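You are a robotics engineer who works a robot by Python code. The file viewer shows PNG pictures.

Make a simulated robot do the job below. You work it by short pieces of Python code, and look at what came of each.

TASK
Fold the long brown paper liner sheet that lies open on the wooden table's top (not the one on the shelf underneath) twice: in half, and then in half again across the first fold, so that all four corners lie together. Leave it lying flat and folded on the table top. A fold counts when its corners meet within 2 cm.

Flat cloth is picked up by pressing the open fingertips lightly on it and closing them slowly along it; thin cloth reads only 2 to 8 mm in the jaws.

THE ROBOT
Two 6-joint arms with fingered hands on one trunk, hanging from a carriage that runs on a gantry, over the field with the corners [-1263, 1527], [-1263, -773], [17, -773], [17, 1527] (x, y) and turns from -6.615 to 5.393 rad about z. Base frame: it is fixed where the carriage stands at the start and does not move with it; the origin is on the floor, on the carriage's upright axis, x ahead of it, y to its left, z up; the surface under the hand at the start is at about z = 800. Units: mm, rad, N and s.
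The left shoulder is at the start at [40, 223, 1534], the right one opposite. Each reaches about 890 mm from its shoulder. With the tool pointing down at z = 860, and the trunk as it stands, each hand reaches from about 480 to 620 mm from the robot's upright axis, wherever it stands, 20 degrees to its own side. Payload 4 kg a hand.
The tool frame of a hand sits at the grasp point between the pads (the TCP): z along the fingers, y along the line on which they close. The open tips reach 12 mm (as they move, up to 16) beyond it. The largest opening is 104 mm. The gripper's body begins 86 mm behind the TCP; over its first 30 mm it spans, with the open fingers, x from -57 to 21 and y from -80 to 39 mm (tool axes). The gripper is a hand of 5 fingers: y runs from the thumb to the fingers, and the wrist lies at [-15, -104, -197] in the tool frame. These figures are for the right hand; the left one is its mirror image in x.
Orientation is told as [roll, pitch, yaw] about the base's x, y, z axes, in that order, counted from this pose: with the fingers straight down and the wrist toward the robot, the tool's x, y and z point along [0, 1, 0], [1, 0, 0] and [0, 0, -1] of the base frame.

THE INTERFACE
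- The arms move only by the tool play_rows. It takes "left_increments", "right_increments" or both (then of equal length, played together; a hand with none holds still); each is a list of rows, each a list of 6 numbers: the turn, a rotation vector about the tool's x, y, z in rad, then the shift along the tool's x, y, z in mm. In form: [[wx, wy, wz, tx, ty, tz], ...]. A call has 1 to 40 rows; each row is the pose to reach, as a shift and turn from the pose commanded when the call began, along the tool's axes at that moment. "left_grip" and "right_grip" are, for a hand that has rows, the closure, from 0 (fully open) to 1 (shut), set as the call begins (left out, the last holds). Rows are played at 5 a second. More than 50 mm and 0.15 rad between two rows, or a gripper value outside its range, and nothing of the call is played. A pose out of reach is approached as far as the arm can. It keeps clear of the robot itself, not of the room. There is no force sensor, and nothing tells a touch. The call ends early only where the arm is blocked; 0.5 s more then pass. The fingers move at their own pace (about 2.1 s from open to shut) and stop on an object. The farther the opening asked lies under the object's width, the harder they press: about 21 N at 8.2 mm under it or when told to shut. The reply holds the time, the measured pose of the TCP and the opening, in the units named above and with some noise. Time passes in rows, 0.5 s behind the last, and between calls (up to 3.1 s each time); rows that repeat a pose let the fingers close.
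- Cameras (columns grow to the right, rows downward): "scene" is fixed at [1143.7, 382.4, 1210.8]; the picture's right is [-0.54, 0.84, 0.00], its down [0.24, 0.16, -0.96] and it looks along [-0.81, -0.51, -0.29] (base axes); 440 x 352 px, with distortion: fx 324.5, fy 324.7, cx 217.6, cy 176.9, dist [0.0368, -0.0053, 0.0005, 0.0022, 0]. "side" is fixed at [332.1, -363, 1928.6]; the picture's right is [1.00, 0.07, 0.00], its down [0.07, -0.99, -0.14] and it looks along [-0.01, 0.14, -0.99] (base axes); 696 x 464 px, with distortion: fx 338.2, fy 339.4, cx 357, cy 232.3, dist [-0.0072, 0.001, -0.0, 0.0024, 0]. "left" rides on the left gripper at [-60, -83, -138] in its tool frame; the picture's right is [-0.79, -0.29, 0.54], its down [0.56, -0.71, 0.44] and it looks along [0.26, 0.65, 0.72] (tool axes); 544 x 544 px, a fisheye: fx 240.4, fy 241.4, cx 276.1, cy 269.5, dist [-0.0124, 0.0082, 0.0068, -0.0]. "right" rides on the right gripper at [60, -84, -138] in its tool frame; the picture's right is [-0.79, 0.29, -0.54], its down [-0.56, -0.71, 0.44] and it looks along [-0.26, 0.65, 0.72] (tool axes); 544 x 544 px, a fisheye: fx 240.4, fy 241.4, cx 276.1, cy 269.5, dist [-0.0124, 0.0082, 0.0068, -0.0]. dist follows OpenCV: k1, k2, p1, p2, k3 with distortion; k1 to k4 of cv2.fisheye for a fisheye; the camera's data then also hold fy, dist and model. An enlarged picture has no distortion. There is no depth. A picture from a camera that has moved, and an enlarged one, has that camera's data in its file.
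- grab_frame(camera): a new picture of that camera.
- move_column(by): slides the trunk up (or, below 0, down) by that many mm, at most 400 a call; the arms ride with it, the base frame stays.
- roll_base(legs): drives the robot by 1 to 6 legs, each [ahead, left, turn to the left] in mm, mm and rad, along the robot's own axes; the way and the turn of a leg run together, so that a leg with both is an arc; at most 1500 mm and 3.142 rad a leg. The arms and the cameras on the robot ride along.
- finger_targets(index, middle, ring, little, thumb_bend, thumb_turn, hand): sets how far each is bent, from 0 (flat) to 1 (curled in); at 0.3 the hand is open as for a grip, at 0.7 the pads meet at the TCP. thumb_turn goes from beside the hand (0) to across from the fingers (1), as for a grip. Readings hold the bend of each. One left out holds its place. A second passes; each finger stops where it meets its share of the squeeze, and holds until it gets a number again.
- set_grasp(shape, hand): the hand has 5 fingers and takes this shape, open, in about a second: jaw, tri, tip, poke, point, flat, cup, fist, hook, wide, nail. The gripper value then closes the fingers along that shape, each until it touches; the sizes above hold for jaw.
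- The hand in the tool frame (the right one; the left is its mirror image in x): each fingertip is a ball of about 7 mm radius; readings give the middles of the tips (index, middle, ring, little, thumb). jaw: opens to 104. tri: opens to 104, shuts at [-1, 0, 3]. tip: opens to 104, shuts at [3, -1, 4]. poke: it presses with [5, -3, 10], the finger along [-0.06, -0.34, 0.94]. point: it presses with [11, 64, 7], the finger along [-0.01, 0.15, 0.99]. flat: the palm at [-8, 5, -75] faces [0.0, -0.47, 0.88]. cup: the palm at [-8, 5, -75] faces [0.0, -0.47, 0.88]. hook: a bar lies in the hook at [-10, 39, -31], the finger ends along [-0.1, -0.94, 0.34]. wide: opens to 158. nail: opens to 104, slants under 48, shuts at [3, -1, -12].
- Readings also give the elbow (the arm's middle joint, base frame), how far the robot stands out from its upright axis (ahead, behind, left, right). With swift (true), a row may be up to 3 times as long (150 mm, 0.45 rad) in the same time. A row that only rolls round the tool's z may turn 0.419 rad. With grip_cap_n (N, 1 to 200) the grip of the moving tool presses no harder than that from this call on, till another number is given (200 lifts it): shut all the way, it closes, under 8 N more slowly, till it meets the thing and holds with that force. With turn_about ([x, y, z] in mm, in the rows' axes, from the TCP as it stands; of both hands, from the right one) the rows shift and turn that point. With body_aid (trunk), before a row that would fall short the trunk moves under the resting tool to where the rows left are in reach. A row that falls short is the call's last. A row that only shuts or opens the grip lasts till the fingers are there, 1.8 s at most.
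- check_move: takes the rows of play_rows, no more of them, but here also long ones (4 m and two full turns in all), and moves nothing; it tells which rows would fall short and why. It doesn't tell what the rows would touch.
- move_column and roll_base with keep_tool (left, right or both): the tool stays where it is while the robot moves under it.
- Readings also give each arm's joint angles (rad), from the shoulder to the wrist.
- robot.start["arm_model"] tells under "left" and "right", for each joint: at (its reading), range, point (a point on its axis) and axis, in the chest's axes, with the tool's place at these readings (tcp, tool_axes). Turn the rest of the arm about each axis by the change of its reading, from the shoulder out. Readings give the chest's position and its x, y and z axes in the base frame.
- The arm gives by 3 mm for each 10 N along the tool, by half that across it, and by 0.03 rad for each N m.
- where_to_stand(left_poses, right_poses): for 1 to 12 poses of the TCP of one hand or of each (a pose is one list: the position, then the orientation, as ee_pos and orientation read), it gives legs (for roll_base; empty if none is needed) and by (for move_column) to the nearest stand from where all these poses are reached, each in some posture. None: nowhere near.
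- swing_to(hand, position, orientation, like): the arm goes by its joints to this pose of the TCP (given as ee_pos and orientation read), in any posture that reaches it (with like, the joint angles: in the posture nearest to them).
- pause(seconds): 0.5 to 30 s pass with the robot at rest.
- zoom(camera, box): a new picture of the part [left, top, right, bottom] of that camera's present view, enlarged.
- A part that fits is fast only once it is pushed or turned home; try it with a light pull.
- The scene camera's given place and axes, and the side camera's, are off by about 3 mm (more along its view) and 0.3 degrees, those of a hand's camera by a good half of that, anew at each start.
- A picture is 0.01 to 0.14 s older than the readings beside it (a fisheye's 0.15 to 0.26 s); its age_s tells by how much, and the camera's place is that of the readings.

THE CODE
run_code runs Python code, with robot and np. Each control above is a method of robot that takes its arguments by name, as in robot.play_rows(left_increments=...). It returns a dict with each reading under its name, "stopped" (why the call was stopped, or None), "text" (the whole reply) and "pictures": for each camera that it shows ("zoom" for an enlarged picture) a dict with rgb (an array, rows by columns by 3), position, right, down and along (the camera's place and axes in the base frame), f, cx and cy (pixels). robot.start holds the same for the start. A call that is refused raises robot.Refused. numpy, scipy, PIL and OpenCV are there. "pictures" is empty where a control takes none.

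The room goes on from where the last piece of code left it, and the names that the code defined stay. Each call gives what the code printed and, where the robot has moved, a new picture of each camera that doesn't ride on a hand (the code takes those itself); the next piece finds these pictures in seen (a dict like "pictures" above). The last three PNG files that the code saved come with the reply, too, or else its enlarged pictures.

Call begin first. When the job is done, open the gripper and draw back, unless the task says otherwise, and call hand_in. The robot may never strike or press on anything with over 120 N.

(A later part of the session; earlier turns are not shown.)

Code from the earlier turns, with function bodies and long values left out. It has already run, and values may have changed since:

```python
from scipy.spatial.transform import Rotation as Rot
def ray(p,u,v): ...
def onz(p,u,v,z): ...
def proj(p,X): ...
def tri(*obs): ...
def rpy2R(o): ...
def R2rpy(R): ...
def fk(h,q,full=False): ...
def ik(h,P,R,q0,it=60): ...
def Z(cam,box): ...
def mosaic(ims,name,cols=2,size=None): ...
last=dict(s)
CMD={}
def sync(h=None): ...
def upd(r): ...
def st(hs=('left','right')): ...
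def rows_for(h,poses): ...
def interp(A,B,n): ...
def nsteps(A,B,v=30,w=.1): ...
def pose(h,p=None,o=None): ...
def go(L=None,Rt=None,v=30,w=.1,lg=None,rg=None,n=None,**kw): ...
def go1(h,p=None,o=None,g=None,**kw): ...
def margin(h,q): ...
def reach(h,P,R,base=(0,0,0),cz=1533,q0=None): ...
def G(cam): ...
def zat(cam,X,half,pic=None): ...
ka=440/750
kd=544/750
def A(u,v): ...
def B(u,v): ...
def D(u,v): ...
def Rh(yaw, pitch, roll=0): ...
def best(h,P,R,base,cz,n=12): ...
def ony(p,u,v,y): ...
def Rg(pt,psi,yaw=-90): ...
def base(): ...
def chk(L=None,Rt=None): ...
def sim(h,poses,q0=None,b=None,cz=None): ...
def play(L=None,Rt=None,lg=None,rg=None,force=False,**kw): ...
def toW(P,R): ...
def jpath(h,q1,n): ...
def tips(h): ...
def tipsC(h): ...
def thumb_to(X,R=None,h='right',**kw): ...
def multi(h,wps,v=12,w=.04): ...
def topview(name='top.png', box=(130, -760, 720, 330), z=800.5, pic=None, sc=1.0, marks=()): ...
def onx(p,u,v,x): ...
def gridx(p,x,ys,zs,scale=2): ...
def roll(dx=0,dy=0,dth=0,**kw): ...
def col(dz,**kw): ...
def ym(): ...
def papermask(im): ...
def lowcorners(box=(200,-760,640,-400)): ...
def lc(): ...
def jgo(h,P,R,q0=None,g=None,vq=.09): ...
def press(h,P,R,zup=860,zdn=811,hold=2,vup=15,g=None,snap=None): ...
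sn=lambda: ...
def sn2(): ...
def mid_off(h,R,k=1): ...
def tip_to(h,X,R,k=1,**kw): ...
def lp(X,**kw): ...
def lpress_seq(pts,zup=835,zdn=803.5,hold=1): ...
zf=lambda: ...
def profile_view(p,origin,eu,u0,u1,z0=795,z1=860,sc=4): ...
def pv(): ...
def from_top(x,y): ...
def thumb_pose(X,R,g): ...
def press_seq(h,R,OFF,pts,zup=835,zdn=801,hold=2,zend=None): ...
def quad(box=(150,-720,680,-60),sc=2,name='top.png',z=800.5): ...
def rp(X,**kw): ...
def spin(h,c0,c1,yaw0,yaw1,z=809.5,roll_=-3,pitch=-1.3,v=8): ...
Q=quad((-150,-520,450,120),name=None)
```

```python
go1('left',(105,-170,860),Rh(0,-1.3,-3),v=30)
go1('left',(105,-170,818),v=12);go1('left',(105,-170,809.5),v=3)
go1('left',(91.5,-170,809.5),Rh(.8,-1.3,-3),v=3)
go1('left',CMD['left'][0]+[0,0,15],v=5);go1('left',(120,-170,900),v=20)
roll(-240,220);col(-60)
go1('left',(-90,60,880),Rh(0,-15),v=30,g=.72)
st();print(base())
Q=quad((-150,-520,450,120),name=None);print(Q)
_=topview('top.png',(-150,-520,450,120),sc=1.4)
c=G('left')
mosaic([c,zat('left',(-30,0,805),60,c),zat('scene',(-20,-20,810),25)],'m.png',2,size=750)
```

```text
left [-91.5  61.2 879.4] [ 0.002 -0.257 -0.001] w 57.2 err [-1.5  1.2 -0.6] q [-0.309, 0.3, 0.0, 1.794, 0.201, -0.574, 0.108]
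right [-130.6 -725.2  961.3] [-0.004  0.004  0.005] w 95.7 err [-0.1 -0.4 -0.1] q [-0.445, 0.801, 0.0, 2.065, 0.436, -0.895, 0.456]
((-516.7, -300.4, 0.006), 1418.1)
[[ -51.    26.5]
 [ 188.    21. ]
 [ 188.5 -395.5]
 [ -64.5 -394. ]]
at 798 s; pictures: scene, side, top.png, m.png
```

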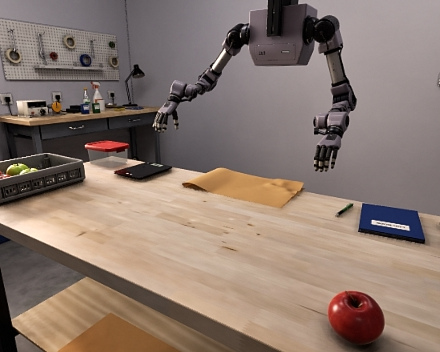

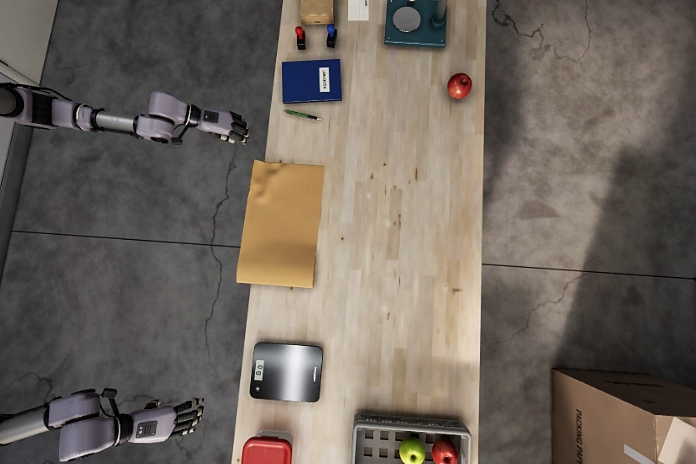

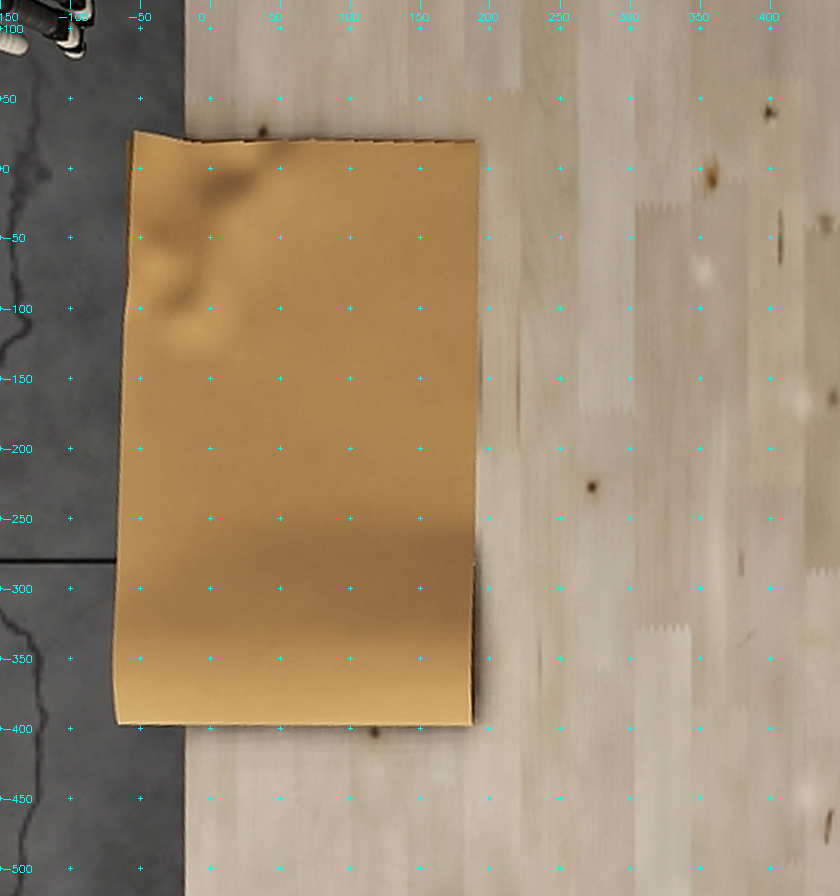

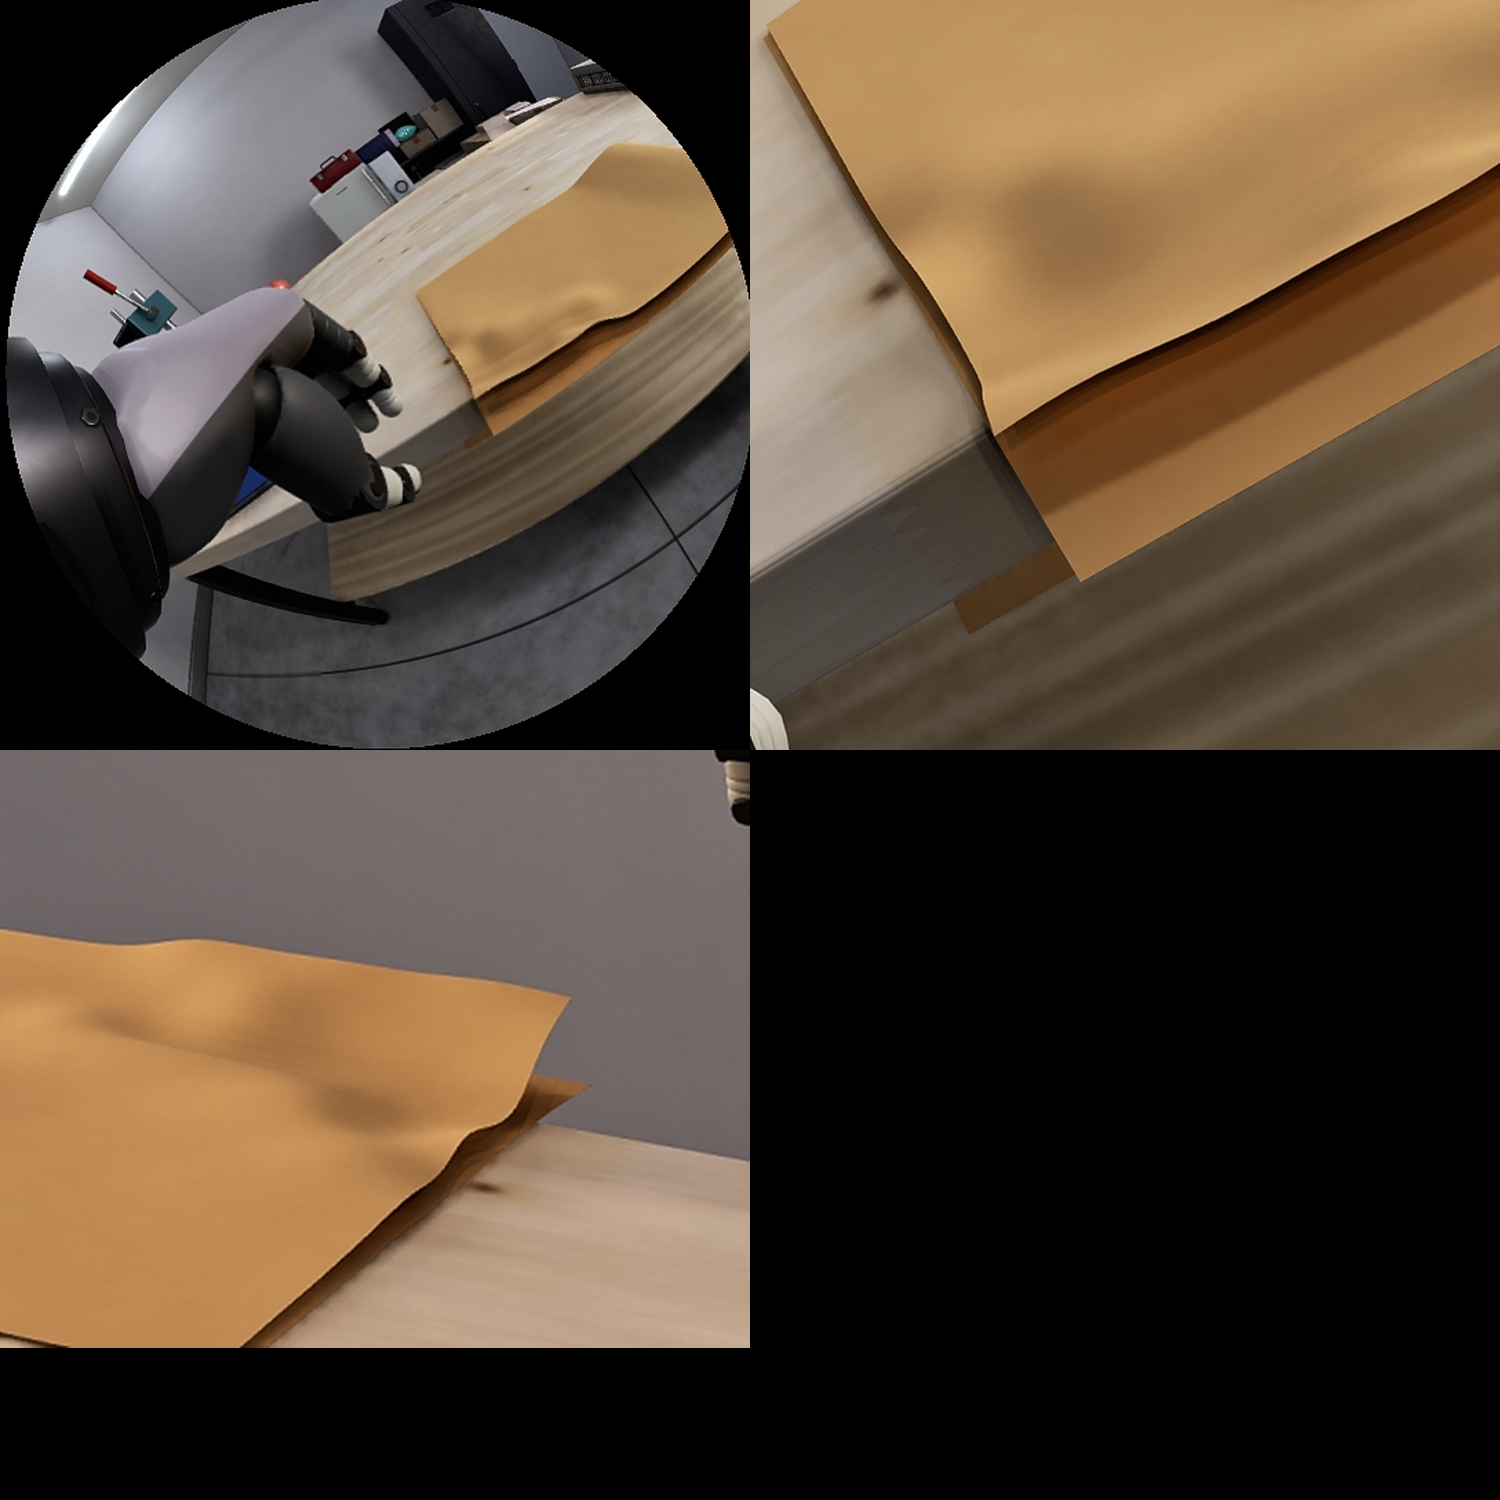

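```python
d=zat('left',(-30,0,805),60,c)
print('edge',onz(d,(800-750)*kd,553*kd,800.5),onz(d,(960-750)*kd,447*kd,800.5),'lower corner',onz(d,(1081-750)*kd,582*kd,800.5))
e=zat('scene',(-20,-20,810),25)
print('top corner',tri((d,(995-750)*kd,438*kd),(e,570*ka,(997-750)*ka),from_top(-54,27)), 'lower',tri((d,(1081-750)*kd,582*kd),(e,591*ka,(1085-750)*ka)))
go1('left',g=.72,n=3);print(last['left_fingertips'])
def fpose(X,R,k=1,h='left'): return (np.array(X,float)-R@np.array(last[h+'_fingertips'][k]),R)
FT72=np.array(last['left_fingertips'])
def fp(X,pitch): 
    R=Rh(0,pitch,-2);return (np.array(X,float)-R@FT72[1],R)
PF=np.array([4,8,807.])
go(L=fp(PF+[0,0,60],22),v=20,w=.08);go(L=fp(PF+[0,0,15],22),v=8);go(L=fp(PF+[0,0,-1.5],22),v=3)
go(L=fp(PF+[-6,0,-1.5],22),v=2)
print(tips('left').round(1))
c=G('left')
mosaic([Z('left',[200,200,440,440]),zat('scene',(-20,-20,810),25)],'m.png',2,size=750)
```

```text
edge [-28.07180104  68.33691972 800.5       ] [-26.46523994  27.86973497 800.5       ] lower corner [-69.07866078  20.60542468 800.5       ]
top corner (array([-48.17057473,  19.34598112, 822.32400124]), [np.float64(1.4435802901138572), np.float64(1.4704393438081873), np.float64(1.5380012814867414)]) lower (array([-65.32764406,  21.57663064, 795.17937961]), [np.float64(0.4709897064226711), np.float64(0.47098970642265087)])
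[[-6.6, 22.2, 4.1], [10.0, 22.1, 3.7], [28.1, 22.2, 1.5], [47.0, 23.2, -11.7], [-0.4, -21.8, 3.8]]
[[  1.3  -7.2 807.7]
 [  2.1   9.7 806.9]
 [  1.8  27.5 809.1]
 [  7.3  46.8 820.4]
 [-39.7  -1.1 823.8]]
at 808 s; pictures: scene, side, m.png
```

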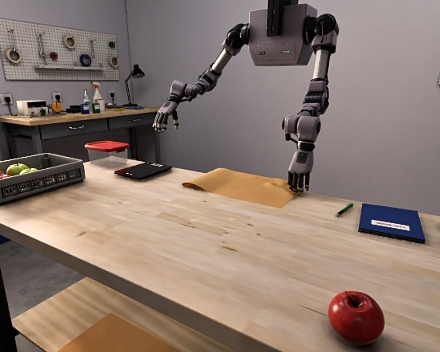

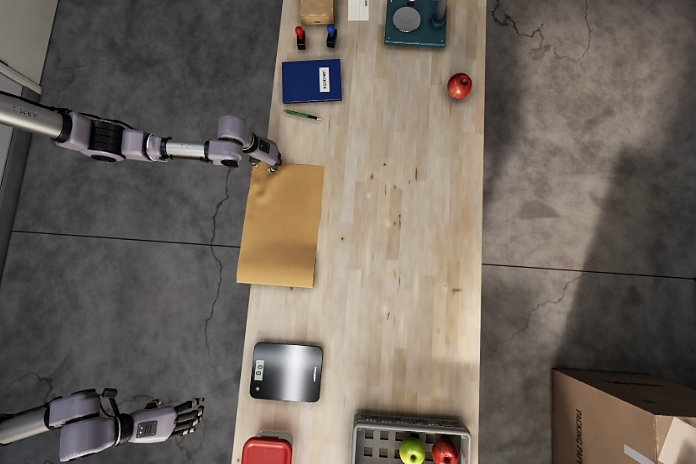

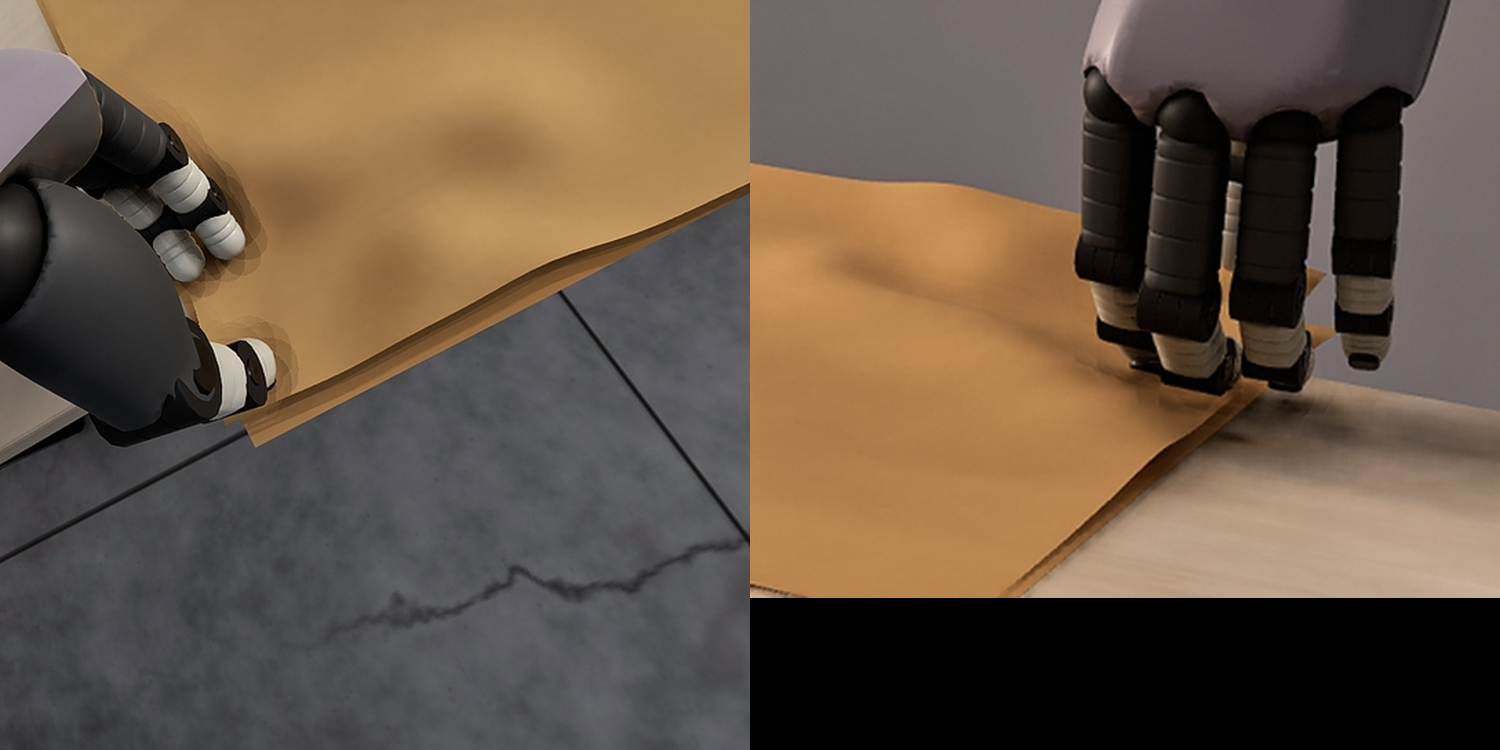

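```python
PP=PF+[-5,0,-1.5]
def tipdown(p0,p1,PP=PP):
    n=max(2,int(abs(p1-p0)/3));play(L=[fp(PP,p) for p in np.linspace(p0,p1,n+1)[1:]])
tipdown(22,-22);print(tips('left').round(1));st(['left'])
a=Z('left',[200,200,440,440]);b=zat('scene',(-20,-20,810),25)
tipdown(-22,28);upd(robot.pause(seconds=1))
mosaic([a,b,Z('left',[200,200,440,440]),zat('scene',(-20,-20,810),25)],'m.png',2,size=700)
```

```text
[[ -3.1  -6.8 809. ]
 [ -3.3   9.1 808.3]
 [ -3.7  27.8 810.5]
 [ -7.6  47.1 822.6]
 [-44.5   0.  792.8]]
left [-2.510e+01 -2.000e-01  8.041e+02] [-0.027 -0.394 -0.001] w 29.6 err [-2.1  1.7  3.1] q [-0.082, 0.077, 0.0, 1.361, 0.258, -0.244, -0.171]
at 819 s; pictures: scene, side, m.png
```

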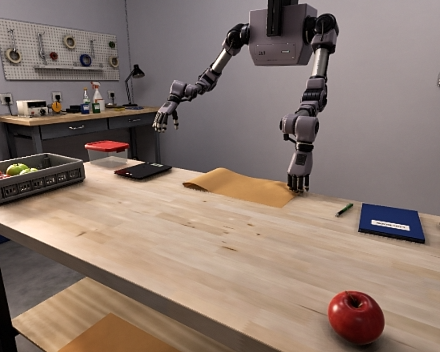

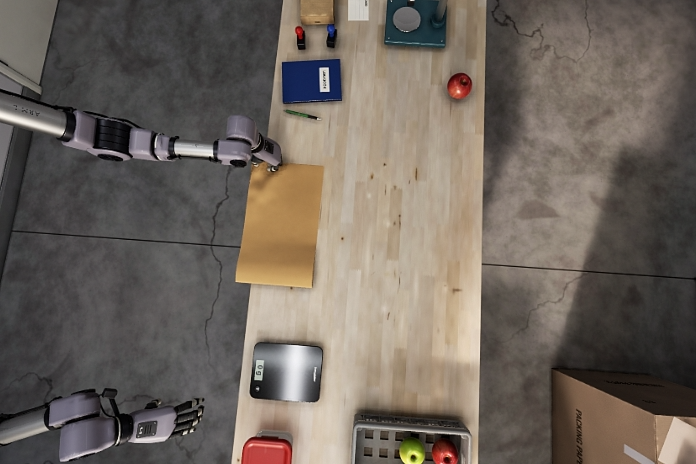

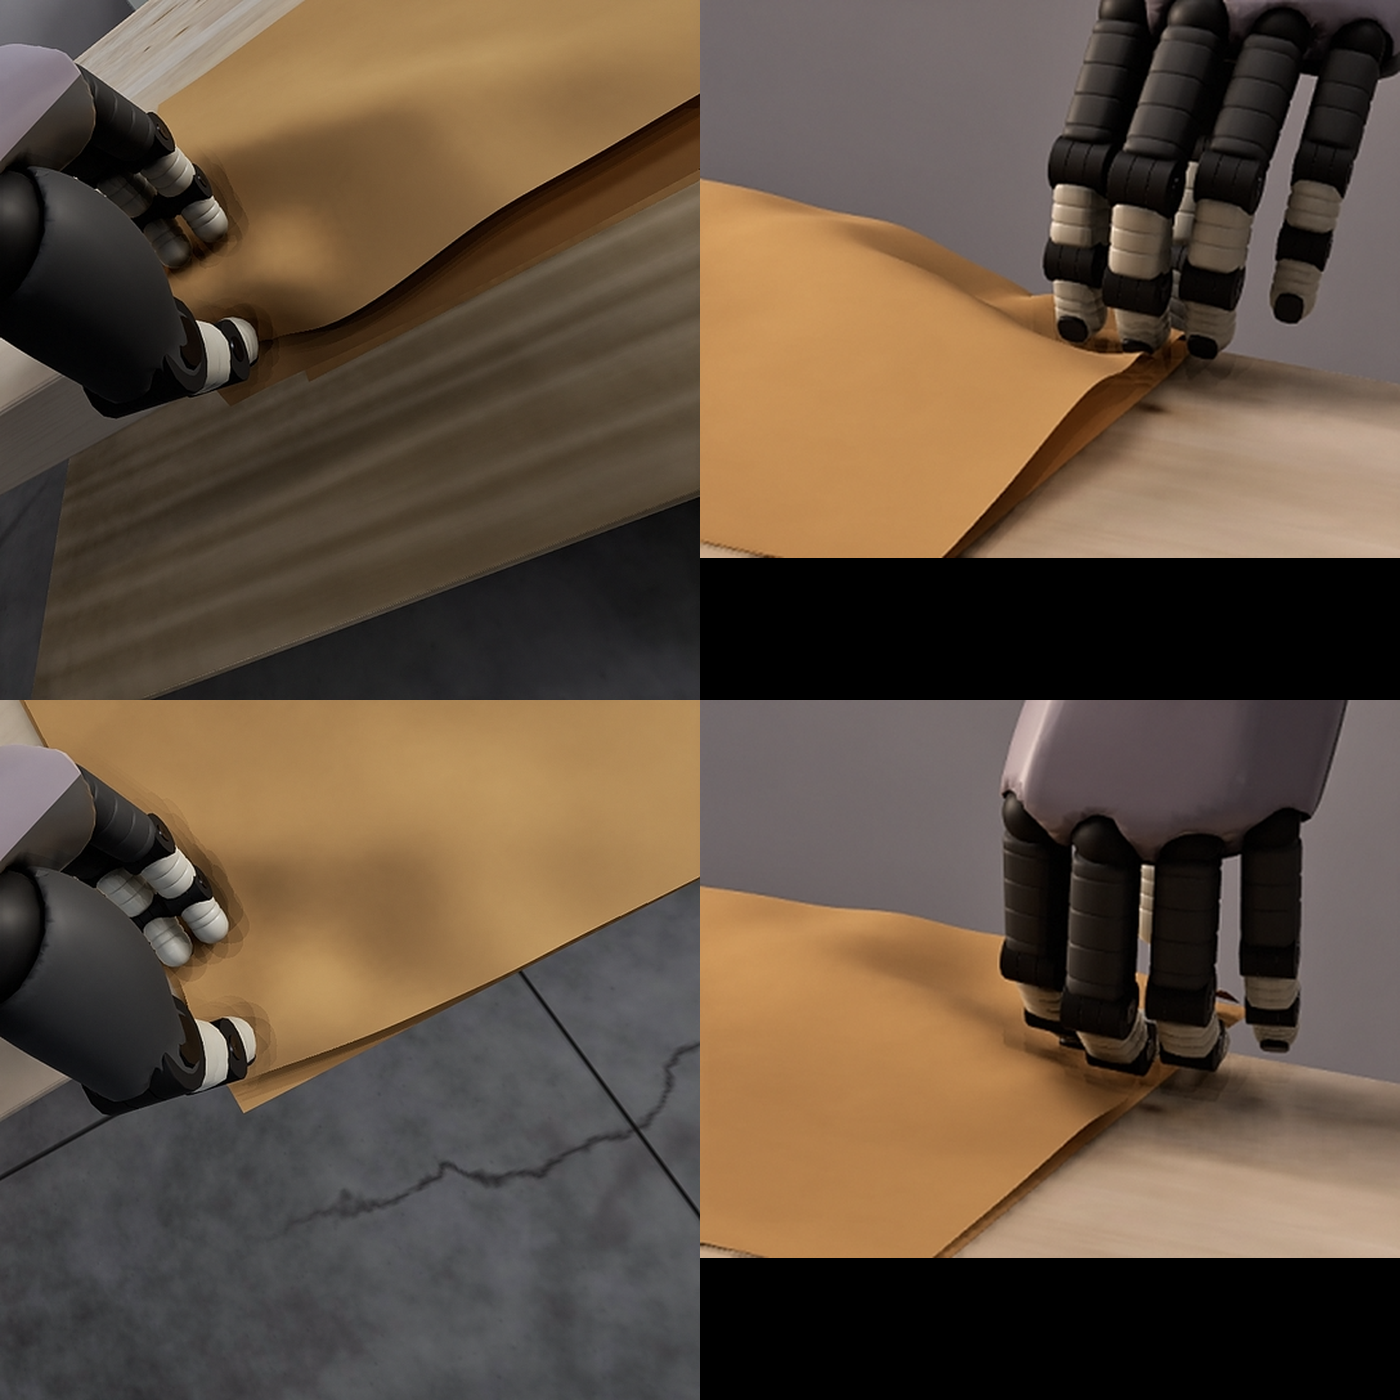

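```python
def look_corner():
    go(L=fp(PP+[0,0,20],22),v=6);go(L=fp(PP+[0,0,50],15),v=15)
    go1('left',(-110,60,865),Rh(0,-15),v=30,w=.12);upd(robot.pause(seconds=1.5))
    c=G('left');d=zat('left',(-40,-20,805),65,c);e=zat('scene',(-20,-20,810),25)
    mosaic([d,e],'m.png',2,size=750);return d,e
d,e=look_corner()
_=topview('top.png',(-120,-200,240,80),sc=2.2)
```

```text
at 827 s; pictures: scene, side, m.png, top.png
```

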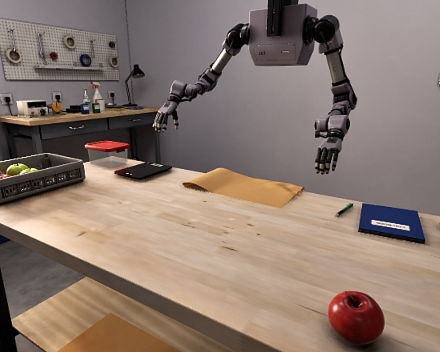

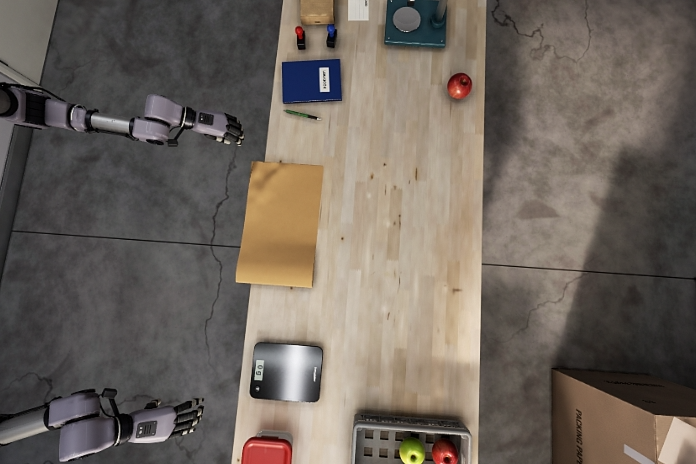

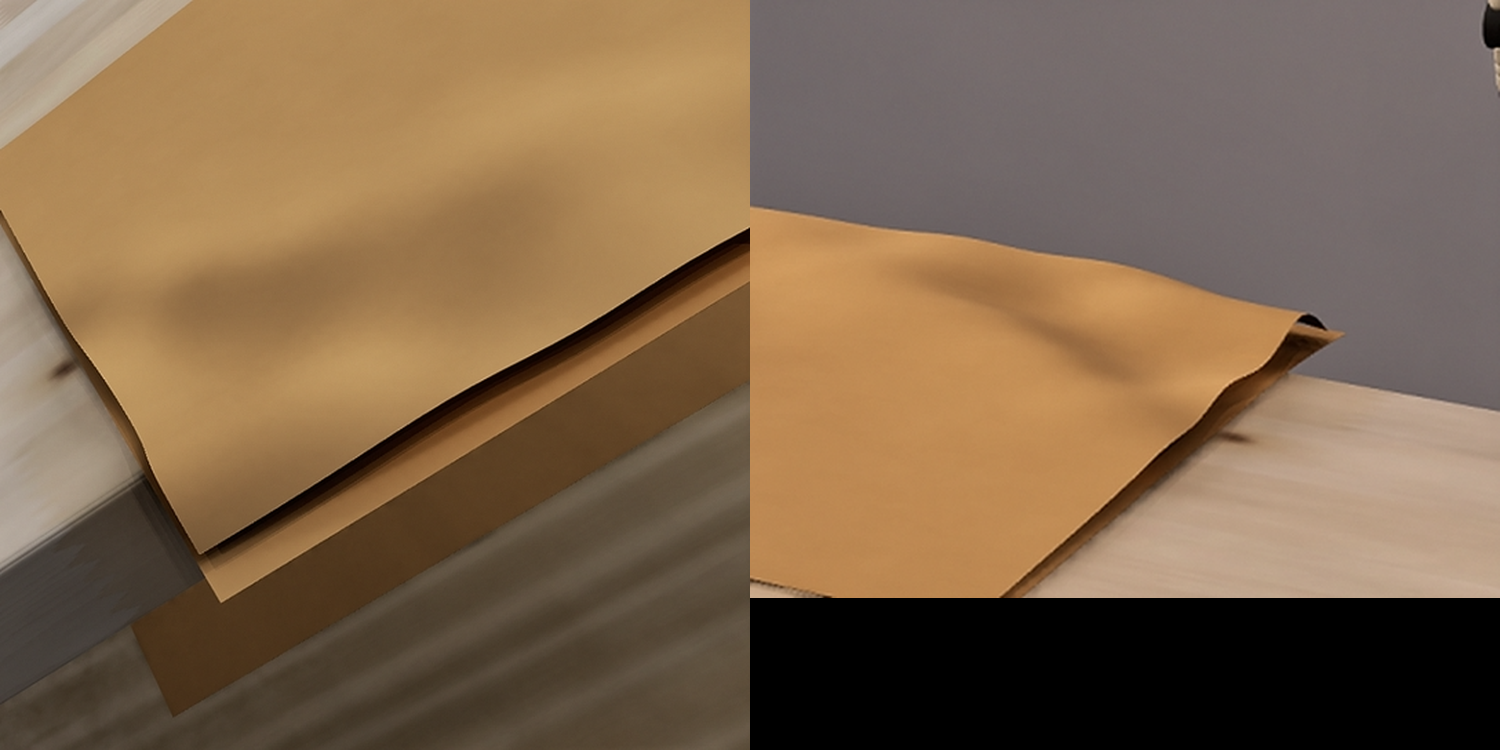

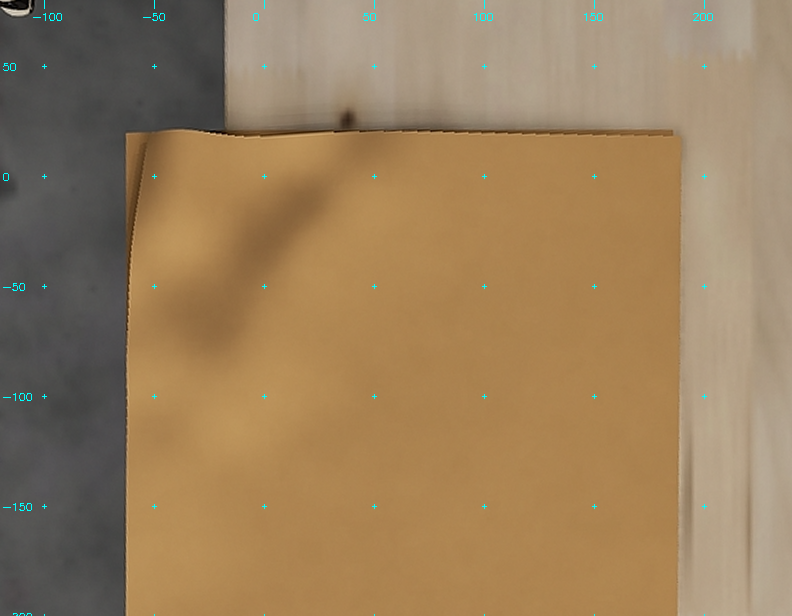

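```python
PSI=-25;YG=-170
def RG2(p,yaw=0): return Rg(p,PSI,yaw)
def arc(th,r=35,xc=62,Lg=104):
    t=np.radians(th);l=Lg-r*t/2;x0=xc+r*t/2
    return np.array([x0-r*np.sin(t)-l*np.cos(t),YG,801+r*(1-np.cos(t))+l*np.sin(t)])
RPIN=Rh(90,8,0)@Rot.from_euler('y',np.radians(1)).as_matrix()
PINX=np.array([181,-380,805.]);PINP=PINX-RPIN@np.array([-10.2,43.3,3.7])
for th,p in [(0,-60),(30,-45),(60,-30),(90,-5),(120,25),(150,52),(180,75)]:
    print(th,p,arc(th).round())
    for xb,cz in [(-520,1380),(-380,1380),(-300,1400),(-200,1440),(-100,1480),(-50,1500)]:
        q,e=reach('left',arc(th),RG2(p),(xb,-300,0),cz,[0,.1,0,1.5,-.3,-.9+(-p/60),0.1])
        q2,e2=reach('right',PINP,RPIN,(xb,-300,0),cz,[0,.3,0,1.6,.5,-1.4,-1.3])
        if e<3e-3: print('     ',xb,cz,q.round(2),'pin',q2.round(2) if e2<3e-3 else None)
```

```text
0 -60 [ -42. -170.  801.]
      -520 1380 [ 0.02 -0.09  0.    0.69 -0.42  1.04  0.4 ] pin None
      -380 1380 [-0.35 -0.1   0.    1.01 -0.45  1.09  0.4 ] pin [ 0.64 -0.14  0.    0.8   0.4  -1.43 -1.54]
      -300 1400 [-0.44 -0.1   0.    0.92 -0.42  1.26  0.32] pin [ 0.33 -0.17  0.    1.22  0.35 -1.55 -1.52]
      -200 1440 [-0.37 -0.09  0.    0.43 -0.39  1.64  0.16] pin [ 0.04 -0.2   0.    1.47  0.31 -1.52 -1.57]
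30 -45 [ -28. -170.  853.]
      -520 1380 [-0.19  0.04  0.    1.62  1.75 -0.35 -1.45] pin None
      -380 1380 [-0.55  0.13  0.    1.81  2.28 -0.38 -1.92] pin [ 0.64 -0.14  0.    0.8   0.4  -1.43 -1.54]
      -300 1400 [-0.69  0.16  0.    1.72  2.65 -0.55 -2.3 ] pin [ 0.33 -0.17  0.    1.22  0.35 -1.55 -1.52]
      -200 1440 [-0.78  0.15  0.    1.47  2.81 -0.85 -2.52] pin [ 0.04 -0.2   0.    1.47  0.31 -1.52 -1.57]
      -100 1480 [-0.77  0.12  0.    1.1   2.85 -1.19 -2.66] pin [-0.21 -0.22  0.    1.58  0.3  -1.41 -1.66]
      -50 1500 [-0.69  0.11  0.    0.8   2.86 -1.41 -2.73] pin [-0.32 -0.22  0.    1.6   0.31 -1.33 -1.71]
60 -30 [   7. -170.  893.]
      -520 1380 [-0.09 -0.13  0.    1.74  0.61 -0.56 -0.39] pin None
      -380 1380 [-0.5  -0.16  0.    2.08  0.75 -0.55 -0.56] pin [ 0.64 -0.14  0.    0.8   0.4  -1.43 -1.54]
      -300 1400 [-0.71 -0.11  0.    2.13  1.02 -0.45 -0.82] pin [ 0.33 -0.17  0.    1.22  0.35 -1.55 -1.52]
      -200 1440 [-0.9   0.09  0.    2.03  1.91 -0.32 -1.58] pin [ 0.04 -0.2   0.    1.47  0.31 -1.52 -1.57]
      -100 1480 [-0.97  0.16  0.    1.7   2.68 -0.58 -2.34] pin [-0.21 -0.22  0.    1.58  0.3  -1.41 -1.66]
      -50 1500 [-0.98  0.15  0.    1.53  2.76 -0.75 -2.46] pin [-0.32 -0.22  0.    1.6   0.31 -1.33 -1.71]
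90 -5 [  54. -170.  913.]
      -520 1380 [ 0.22 -0.15  0.    1.6   0.25 -1.07  0.07] pin None
      -380 1380 [-0.18 -0.23  0.    2.04  0.23 -1.14 -0.01] pin [ 0.64 -0.14  0.    0.8   0.4  -1.43 -1.54]
      -300 1400 [-0.42 -0.26  0.    2.17  0.28 -1.06 -0.12] pin [ 0.33 -0.17  0.    1.22  0.35 -1.55 -1.52]
      -200 1440 [-0.72 -0.25  0.    2.21  0.43 -0.85 -0.28] pin [ 0.04 -0.2   0.    1.47  0.31 -1.52 -1.57]
      -100 1480 [-0.95 -0.19  0.    2.15  0.69 -0.6  -0.52] pin [-0.21 -0.22  0.    1.58  0.3  -1.41 -1.66]
      -50 1500 [-1.04 -0.13  0.    2.09  0.9  -0.49 -0.7 ] pin [-0.32 -0.22  0.    1.6   0.31 -1.33 -1.71]
120 25 [ 102. -170.  912.]
      -520 1380 [ 0.71 -0.1   0.    0.94  0.26 -1.38  0.27] pin None
      -380 1380 [ 0.25 -0.16  0.    1.66  0.19 -1.65  0.29] pin [ 0.64 -0.14  0.    0.8   0.4  -1.43 -1.54]
      -300 1400 [ 0.01 -0.2   0.    1.89  0.15 -1.65  0.24] pin [ 0.33 -0.17  0.    1.22  0.35 -1.55 -1.52]
      -200 1440 [-0.29 -0.24  0.    2.04  0.14 -1.53  0.14] pin [ 0.04 -0.2   0.    1.47  0.31 -1.52 -1.57]
      -100 1480 [-0.58 -0.25  0.    2.1   0.18 -1.32  0.04] pin [-0.21 -0.22  0.    1.58  0.3  -1.41 -1.66]
      -50 1500 [-0.71 -0.24  0.    2.09  0.21 -1.19 -0.01] pin [-0.32 -0.22  0.    1.6   0.31 -1.33 -1.71]
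150 52 [ 141. -170.  895.]
      -380 1380 [ 0.68 -0.1   0.    0.89  0.29 -1.76  0.41] pin [ 0.64 -0.14  0.    0.8   0.4  -1.43 -1.54]
      -300 1400 [ 0.39 -0.12  0.    1.31  0.26 -1.88  0.42] pin [ 0.33 -0.17  0.    1.22  0.35 -1.55 -1.52]
      -200 1440 [ 0.09 -0.15  0.    1.59  0.21 -1.87  0.38] pin [ 0.04 -0.2   0.    1.47  0.31 -1.52 -1.57]
      -100 1480 [-0.19 -0.17  0.    1.74  0.18 -1.76  0.31] pin [-0.21 -0.22  0.    1.58  0.3  -1.41 -1.66]
      -50 1500 [-0.32 -0.18  0.    1.78  0.17 -1.68  0.27] pin [-0.32 -0.22  0.    1.6   0.31 -1.33 -1.71]
180 75 [ 166. -170.  871.]
      -200 1440 [ 0.45 -0.1   0.    0.87  0.31 -1.89  0.46] pin [ 0.04 -0.2   0.    1.47  0.31 -1.52 -1.57]
      -100 1480 [ 0.14 -0.11  0.    1.18  0.28 -1.9   0.44] pin [-0.21 -0.22  0.    1.58  0.3  -1.41 -1.66]
      -50 1500 [ 0.01 -0.12  0.    1.26  0.26 -1.86  0.42] pin [-0.32 -0.22  0.    1.6   0.31 -1.33 -1.71]
at 827 s; pictures: none, as the robot has not moved
```

```python
PSI=-30;YG=-165
upd(robot.finger_targets(index=.35,middle=.35,ring=.35,little=.35,thumb_bend=0.05,thumb_turn=.1,hand='right'));print(last['right_fingertips'],last['right_bend'])
FTR=np.array(last['right_fingertips'])
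RPIN=Rh(90,-12,0)@Rot.from_euler('y',np.radians(0)).as_matrix()
print((FTR@RPIN.T).round(1))
PINP=PINX-RPIN@FTR[1]
for th,p in [(0,-42),(30,-38),(60,-25),(90,-5),(120,25),(150,52),(180,72)]:
    print(th,p,arc(th).round())
    for xb,cz in [(-500,1300),(-400,1320),(-330,1380),(-220,1440),(-120,1480)]:
        q,e=reach('left',arc(th),RG2(p),(xb,-335,0),cz,[0,.1,0,1.5,.3,-.9+(-p/100),-0.1])
        q2,e2=reach('right',PINP,RPIN,(xb,-335,0),cz,[0,.3,0,1.6,.5,-1.4,-1.3])
        if e<3e-3: print('     ',xb,cz,q.round(2),'pin',q2.round(2) if e2<3e-3 else None)
```

```text
[[10.3, 60.8, 2.3], [-10.1, 53.2, 4.0], [-31.1, 52.4, 0.0], [-54.1, 51.6, -16.0], [21.1, -76.6, -7.4]] [0.28, 0.35, 0.35, 0.35, 0.09, 0.83]
[[-10.3  59.9  10.4]
 [ 10.1  52.9   7.1]
 [ 31.1  51.3  10.9]
 [ 54.1  47.1  26.4]
 [-21.1 -76.5  -8.7]]
0 -42 [ -42. -165.  801.]
      -500 1300 [-0.3   0.17  0.    1.8   1.61 -0.38 -1.1 ] pin None
      -400 1320 [-0.53  0.29  0.    1.83  2.25 -0.37 -1.68] pin [ 0.7  -0.04  0.    0.77  0.83 -1.48 -1.63]
      -330 1380 [-0.57  0.28  0.    1.55  2.65 -0.62 -2.14] pin [ 0.45 -0.04  0.    0.99  0.82 -1.47 -1.65]
      -220 1440 [-0.61  0.23  0.    1.18  2.78 -0.98 -2.39] pin [ 0.14 -0.05  0.    1.25  0.82 -1.44 -1.7 ]
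      -120 1480 [-0.51  0.19  0.    0.66  2.8  -1.38 -2.56] pin [-0.11 -0.05  0.    1.38  0.83 -1.37 -1.79]
30 -38 [ -28. -165.  853.]
      -500 1300 [-0.29  0.09  0.    1.97  1.01 -0.48 -0.53] pin None
      -400 1320 [-0.57  0.16  0.    2.11  1.31 -0.36 -0.8 ] pin [ 0.7  -0.04  0.    0.77  0.83 -1.48 -1.63]
      -330 1380 [-0.66  0.32  0.    1.89  2.33 -0.35 -1.74] pin [ 0.45 -0.04  0.    0.99  0.82 -1.47 -1.65]
      -220 1440 [-0.76  0.29  0.    1.57  2.76 -0.69 -2.25] pin [ 0.14 -0.05  0.    1.25  0.82 -1.44 -1.7 ]
      -120 1480 [-0.79  0.24  0.    1.25  2.82 -1.01 -2.43] pin [-0.11 -0.05  0.    1.38  0.83 -1.37 -1.79]
60 -25 [   7. -165.  893.]
      -500 1300 [-0.12  0.02  0.    2.02  0.58 -0.83 -0.06] pin None
      -400 1320 [-0.42  0.04  0.    2.21  0.64 -0.73 -0.13] pin [ 0.7  -0.04  0.    0.77  0.83 -1.48 -1.63]
      -330 1380 [-0.62  0.08  0.    2.16  0.88 -0.52 -0.39] pin [ 0.45 -0.04  0.    0.99  0.82 -1.47 -1.65]
      -220 1440 [-0.84  0.22  0.    2.05  1.63 -0.31 -1.09] pin [ 0.14 -0.05  0.    1.25  0.82 -1.44 -1.7 ]
      -120 1480 [-0.94  0.32  0.    1.76  2.61 -0.48 -2.05] pin [-0.11 -0.05  0.    1.38  0.83 -1.37 -1.79]
90 -5 [  54. -165.  913.]
      -500 1300 [ 0.2   0.01  0.    1.87  0.43 -1.29  0.21] pin None
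      -400 1320 [-0.1   0.01  0.    2.15  0.44 -1.27  0.2 ] pin [ 0.7  -0.04  0.    0.77  0.83 -1.48 -1.63]
      -330 1380 [-0.35  0.01  0.    2.17  0.48 -1.07  0.1 ] pin [ 0.45 -0.04  0.    0.99  0.82 -1.47 -1.65]
      -220 1440 [-0.67  0.03  0.    2.17  0.61 -0.78 -0.09] pin [ 0.14 -0.05  0.    1.25  0.82 -1.44 -1.7 ]
      -120 1480 [-0.9   0.07  0.    2.12  0.84 -0.55 -0.35] pin [-0.11 -0.05  0.    1.38  0.83 -1.37 -1.79]
120 25 [ 102. -165.  912.]
      -500 1300 [ 0.64  0.    0.    1.31  0.42 -1.66  0.37] pin None
      -400 1320 [ 0.33  0.01  0.    1.75  0.43 -1.78  0.43] pin [ 0.7  -0.04  0.    0.77  0.83 -1.48 -1.63]
      -330 1380 [ 0.08  0.    0.    1.87  0.42 -1.67  0.38] pin [ 0.45 -0.04  0.    0.99  0.82 -1.47 -1.65]
      -220 1440 [-0.26  0.01  0.    2.02  0.42 -1.49  0.3 ] pin [ 0.14 -0.05  0.    1.25  0.82 -1.44 -1.7 ]
      -120 1480 [-0.54  0.01  0.    2.08  0.43 -1.29  0.21] pin [-0.11 -0.05  0.    1.38  0.83 -1.37 -1.79]
150 52 [ 141. -165.  895.]
      -400 1320 [ 0.73  0.    0.    1.01  0.44 -1.9   0.48] pin [ 0.7  -0.04  0.    0.77  0.83 -1.48 -1.63]
      -330 1380 [ 0.46  0.    0.    1.26  0.44 -1.89  0.48] pin [ 0.45 -0.04  0.    0.99  0.82 -1.47 -1.65]
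      -220 1440 [ 0.12  0.    0.    1.55  0.43 -1.84  0.46] pin [ 0.14 -0.05  0.    1.25  0.82 -1.44 -1.7 ]
      -120 1480 [-0.16  0.    0.    1.72  0.42 -1.74  0.41] pin [-0.11 -0.05  0.    1.38  0.83 -1.37 -1.79]
180 72 [ 166. -165.  871.]
      -220 1440 [ 0.46  0.    0.    0.88  0.43 -1.86  0.46] pin [ 0.14 -0.05  0.    1.25  0.82 -1.44 -1.7 ]
      -120 1480 [ 0.15  0.    0.    1.2   0.43 -1.86  0.46] pin [-0.11 -0.05  0.    1.38  0.83 -1.37 -1.79]
at 831 s; pictures: scene, side
```

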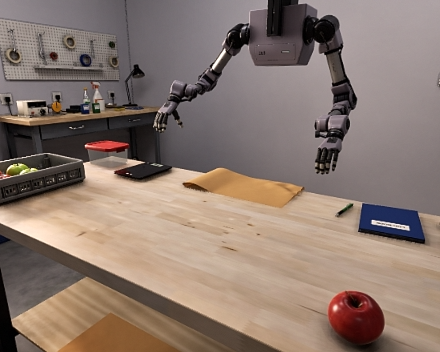

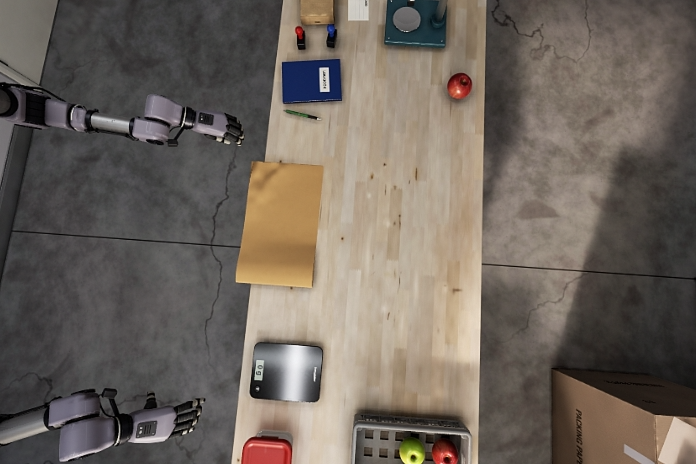

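```python
go1('left',(-130,20,960),Rh(0,-15),v=30)
jgo('right',(-40,-480,1020),RPIN,q0=[0,.3,0,1.6,.5,-1.4,-1.3])
print(last['right_fingertips'],last['right_bend'])
col(-90);roll(106,-35);st();print(base())
RS2=RG2(-42)
jgo('left',(-100,YG,850),RS2,q0=[-.5,.3,0,1.9,1.8,-.4,-1.3],g=.35)
go1('left',n=4);st();print(tips('left').round(1))
c=G('left');mosaic([c,zat('side',(-50,-190,810),70),zat('scene',(0,-190,830),60)],'m.png',2,size=750)
```

```text
min z 937.0
[[10.3, 60.8, 2.3], [-10.1, 53.2, 4.0], [-31.1, 52.4, 0.0], [-54.1, 51.6, -16.0], [104.3, -52.4, -75.0]] [0.28, 0.35, 0.35, 0.35, 0.0, 0.1]
left [-27.8 -13.3 867.8] [ 0.009 -0.264 -0.002] w 27.9 err [0. 0. 0.] q [-0.452, 0.248, 0.0, 2.159, 0.075, -0.792, 0.182]
right [  64.9 -514.1  929.6] [-0.002 -0.209  1.572] w 150.2 err [0. 0. 0.] q [0.34, 0.204, 0.0, 1.742, 1.127, -1.862, -1.15]
((-413.4, -336.2, 0.011), 1327.9)
min z 827.0
left [ -98.6 -165.4  850.2] [-0.526 -0.731 -0.004] w 68.0 err [ 1.4 -0.4  0.2] q [-0.689, 0.37, 0.0, 2.035, 2.332, -0.288, -1.702]
right [  65.2 -515.8  929.4] [-0.002 -0.209  1.572] w 150.2 err [ 0.3 -1.7 -0.2] q [0.34, 0.204, 0.0, 1.742, 1.127, -1.862, -1.15]
[[ -68.7 -174.5  876.8]
 [ -63.  -159.3  870.6]
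 [ -58.2 -141.4  865.8]
 [ -57.4 -115.2  866.2]
 [-127.8 -166.4  820.9]]
at 847 s; pictures: scene, side, m.png
```

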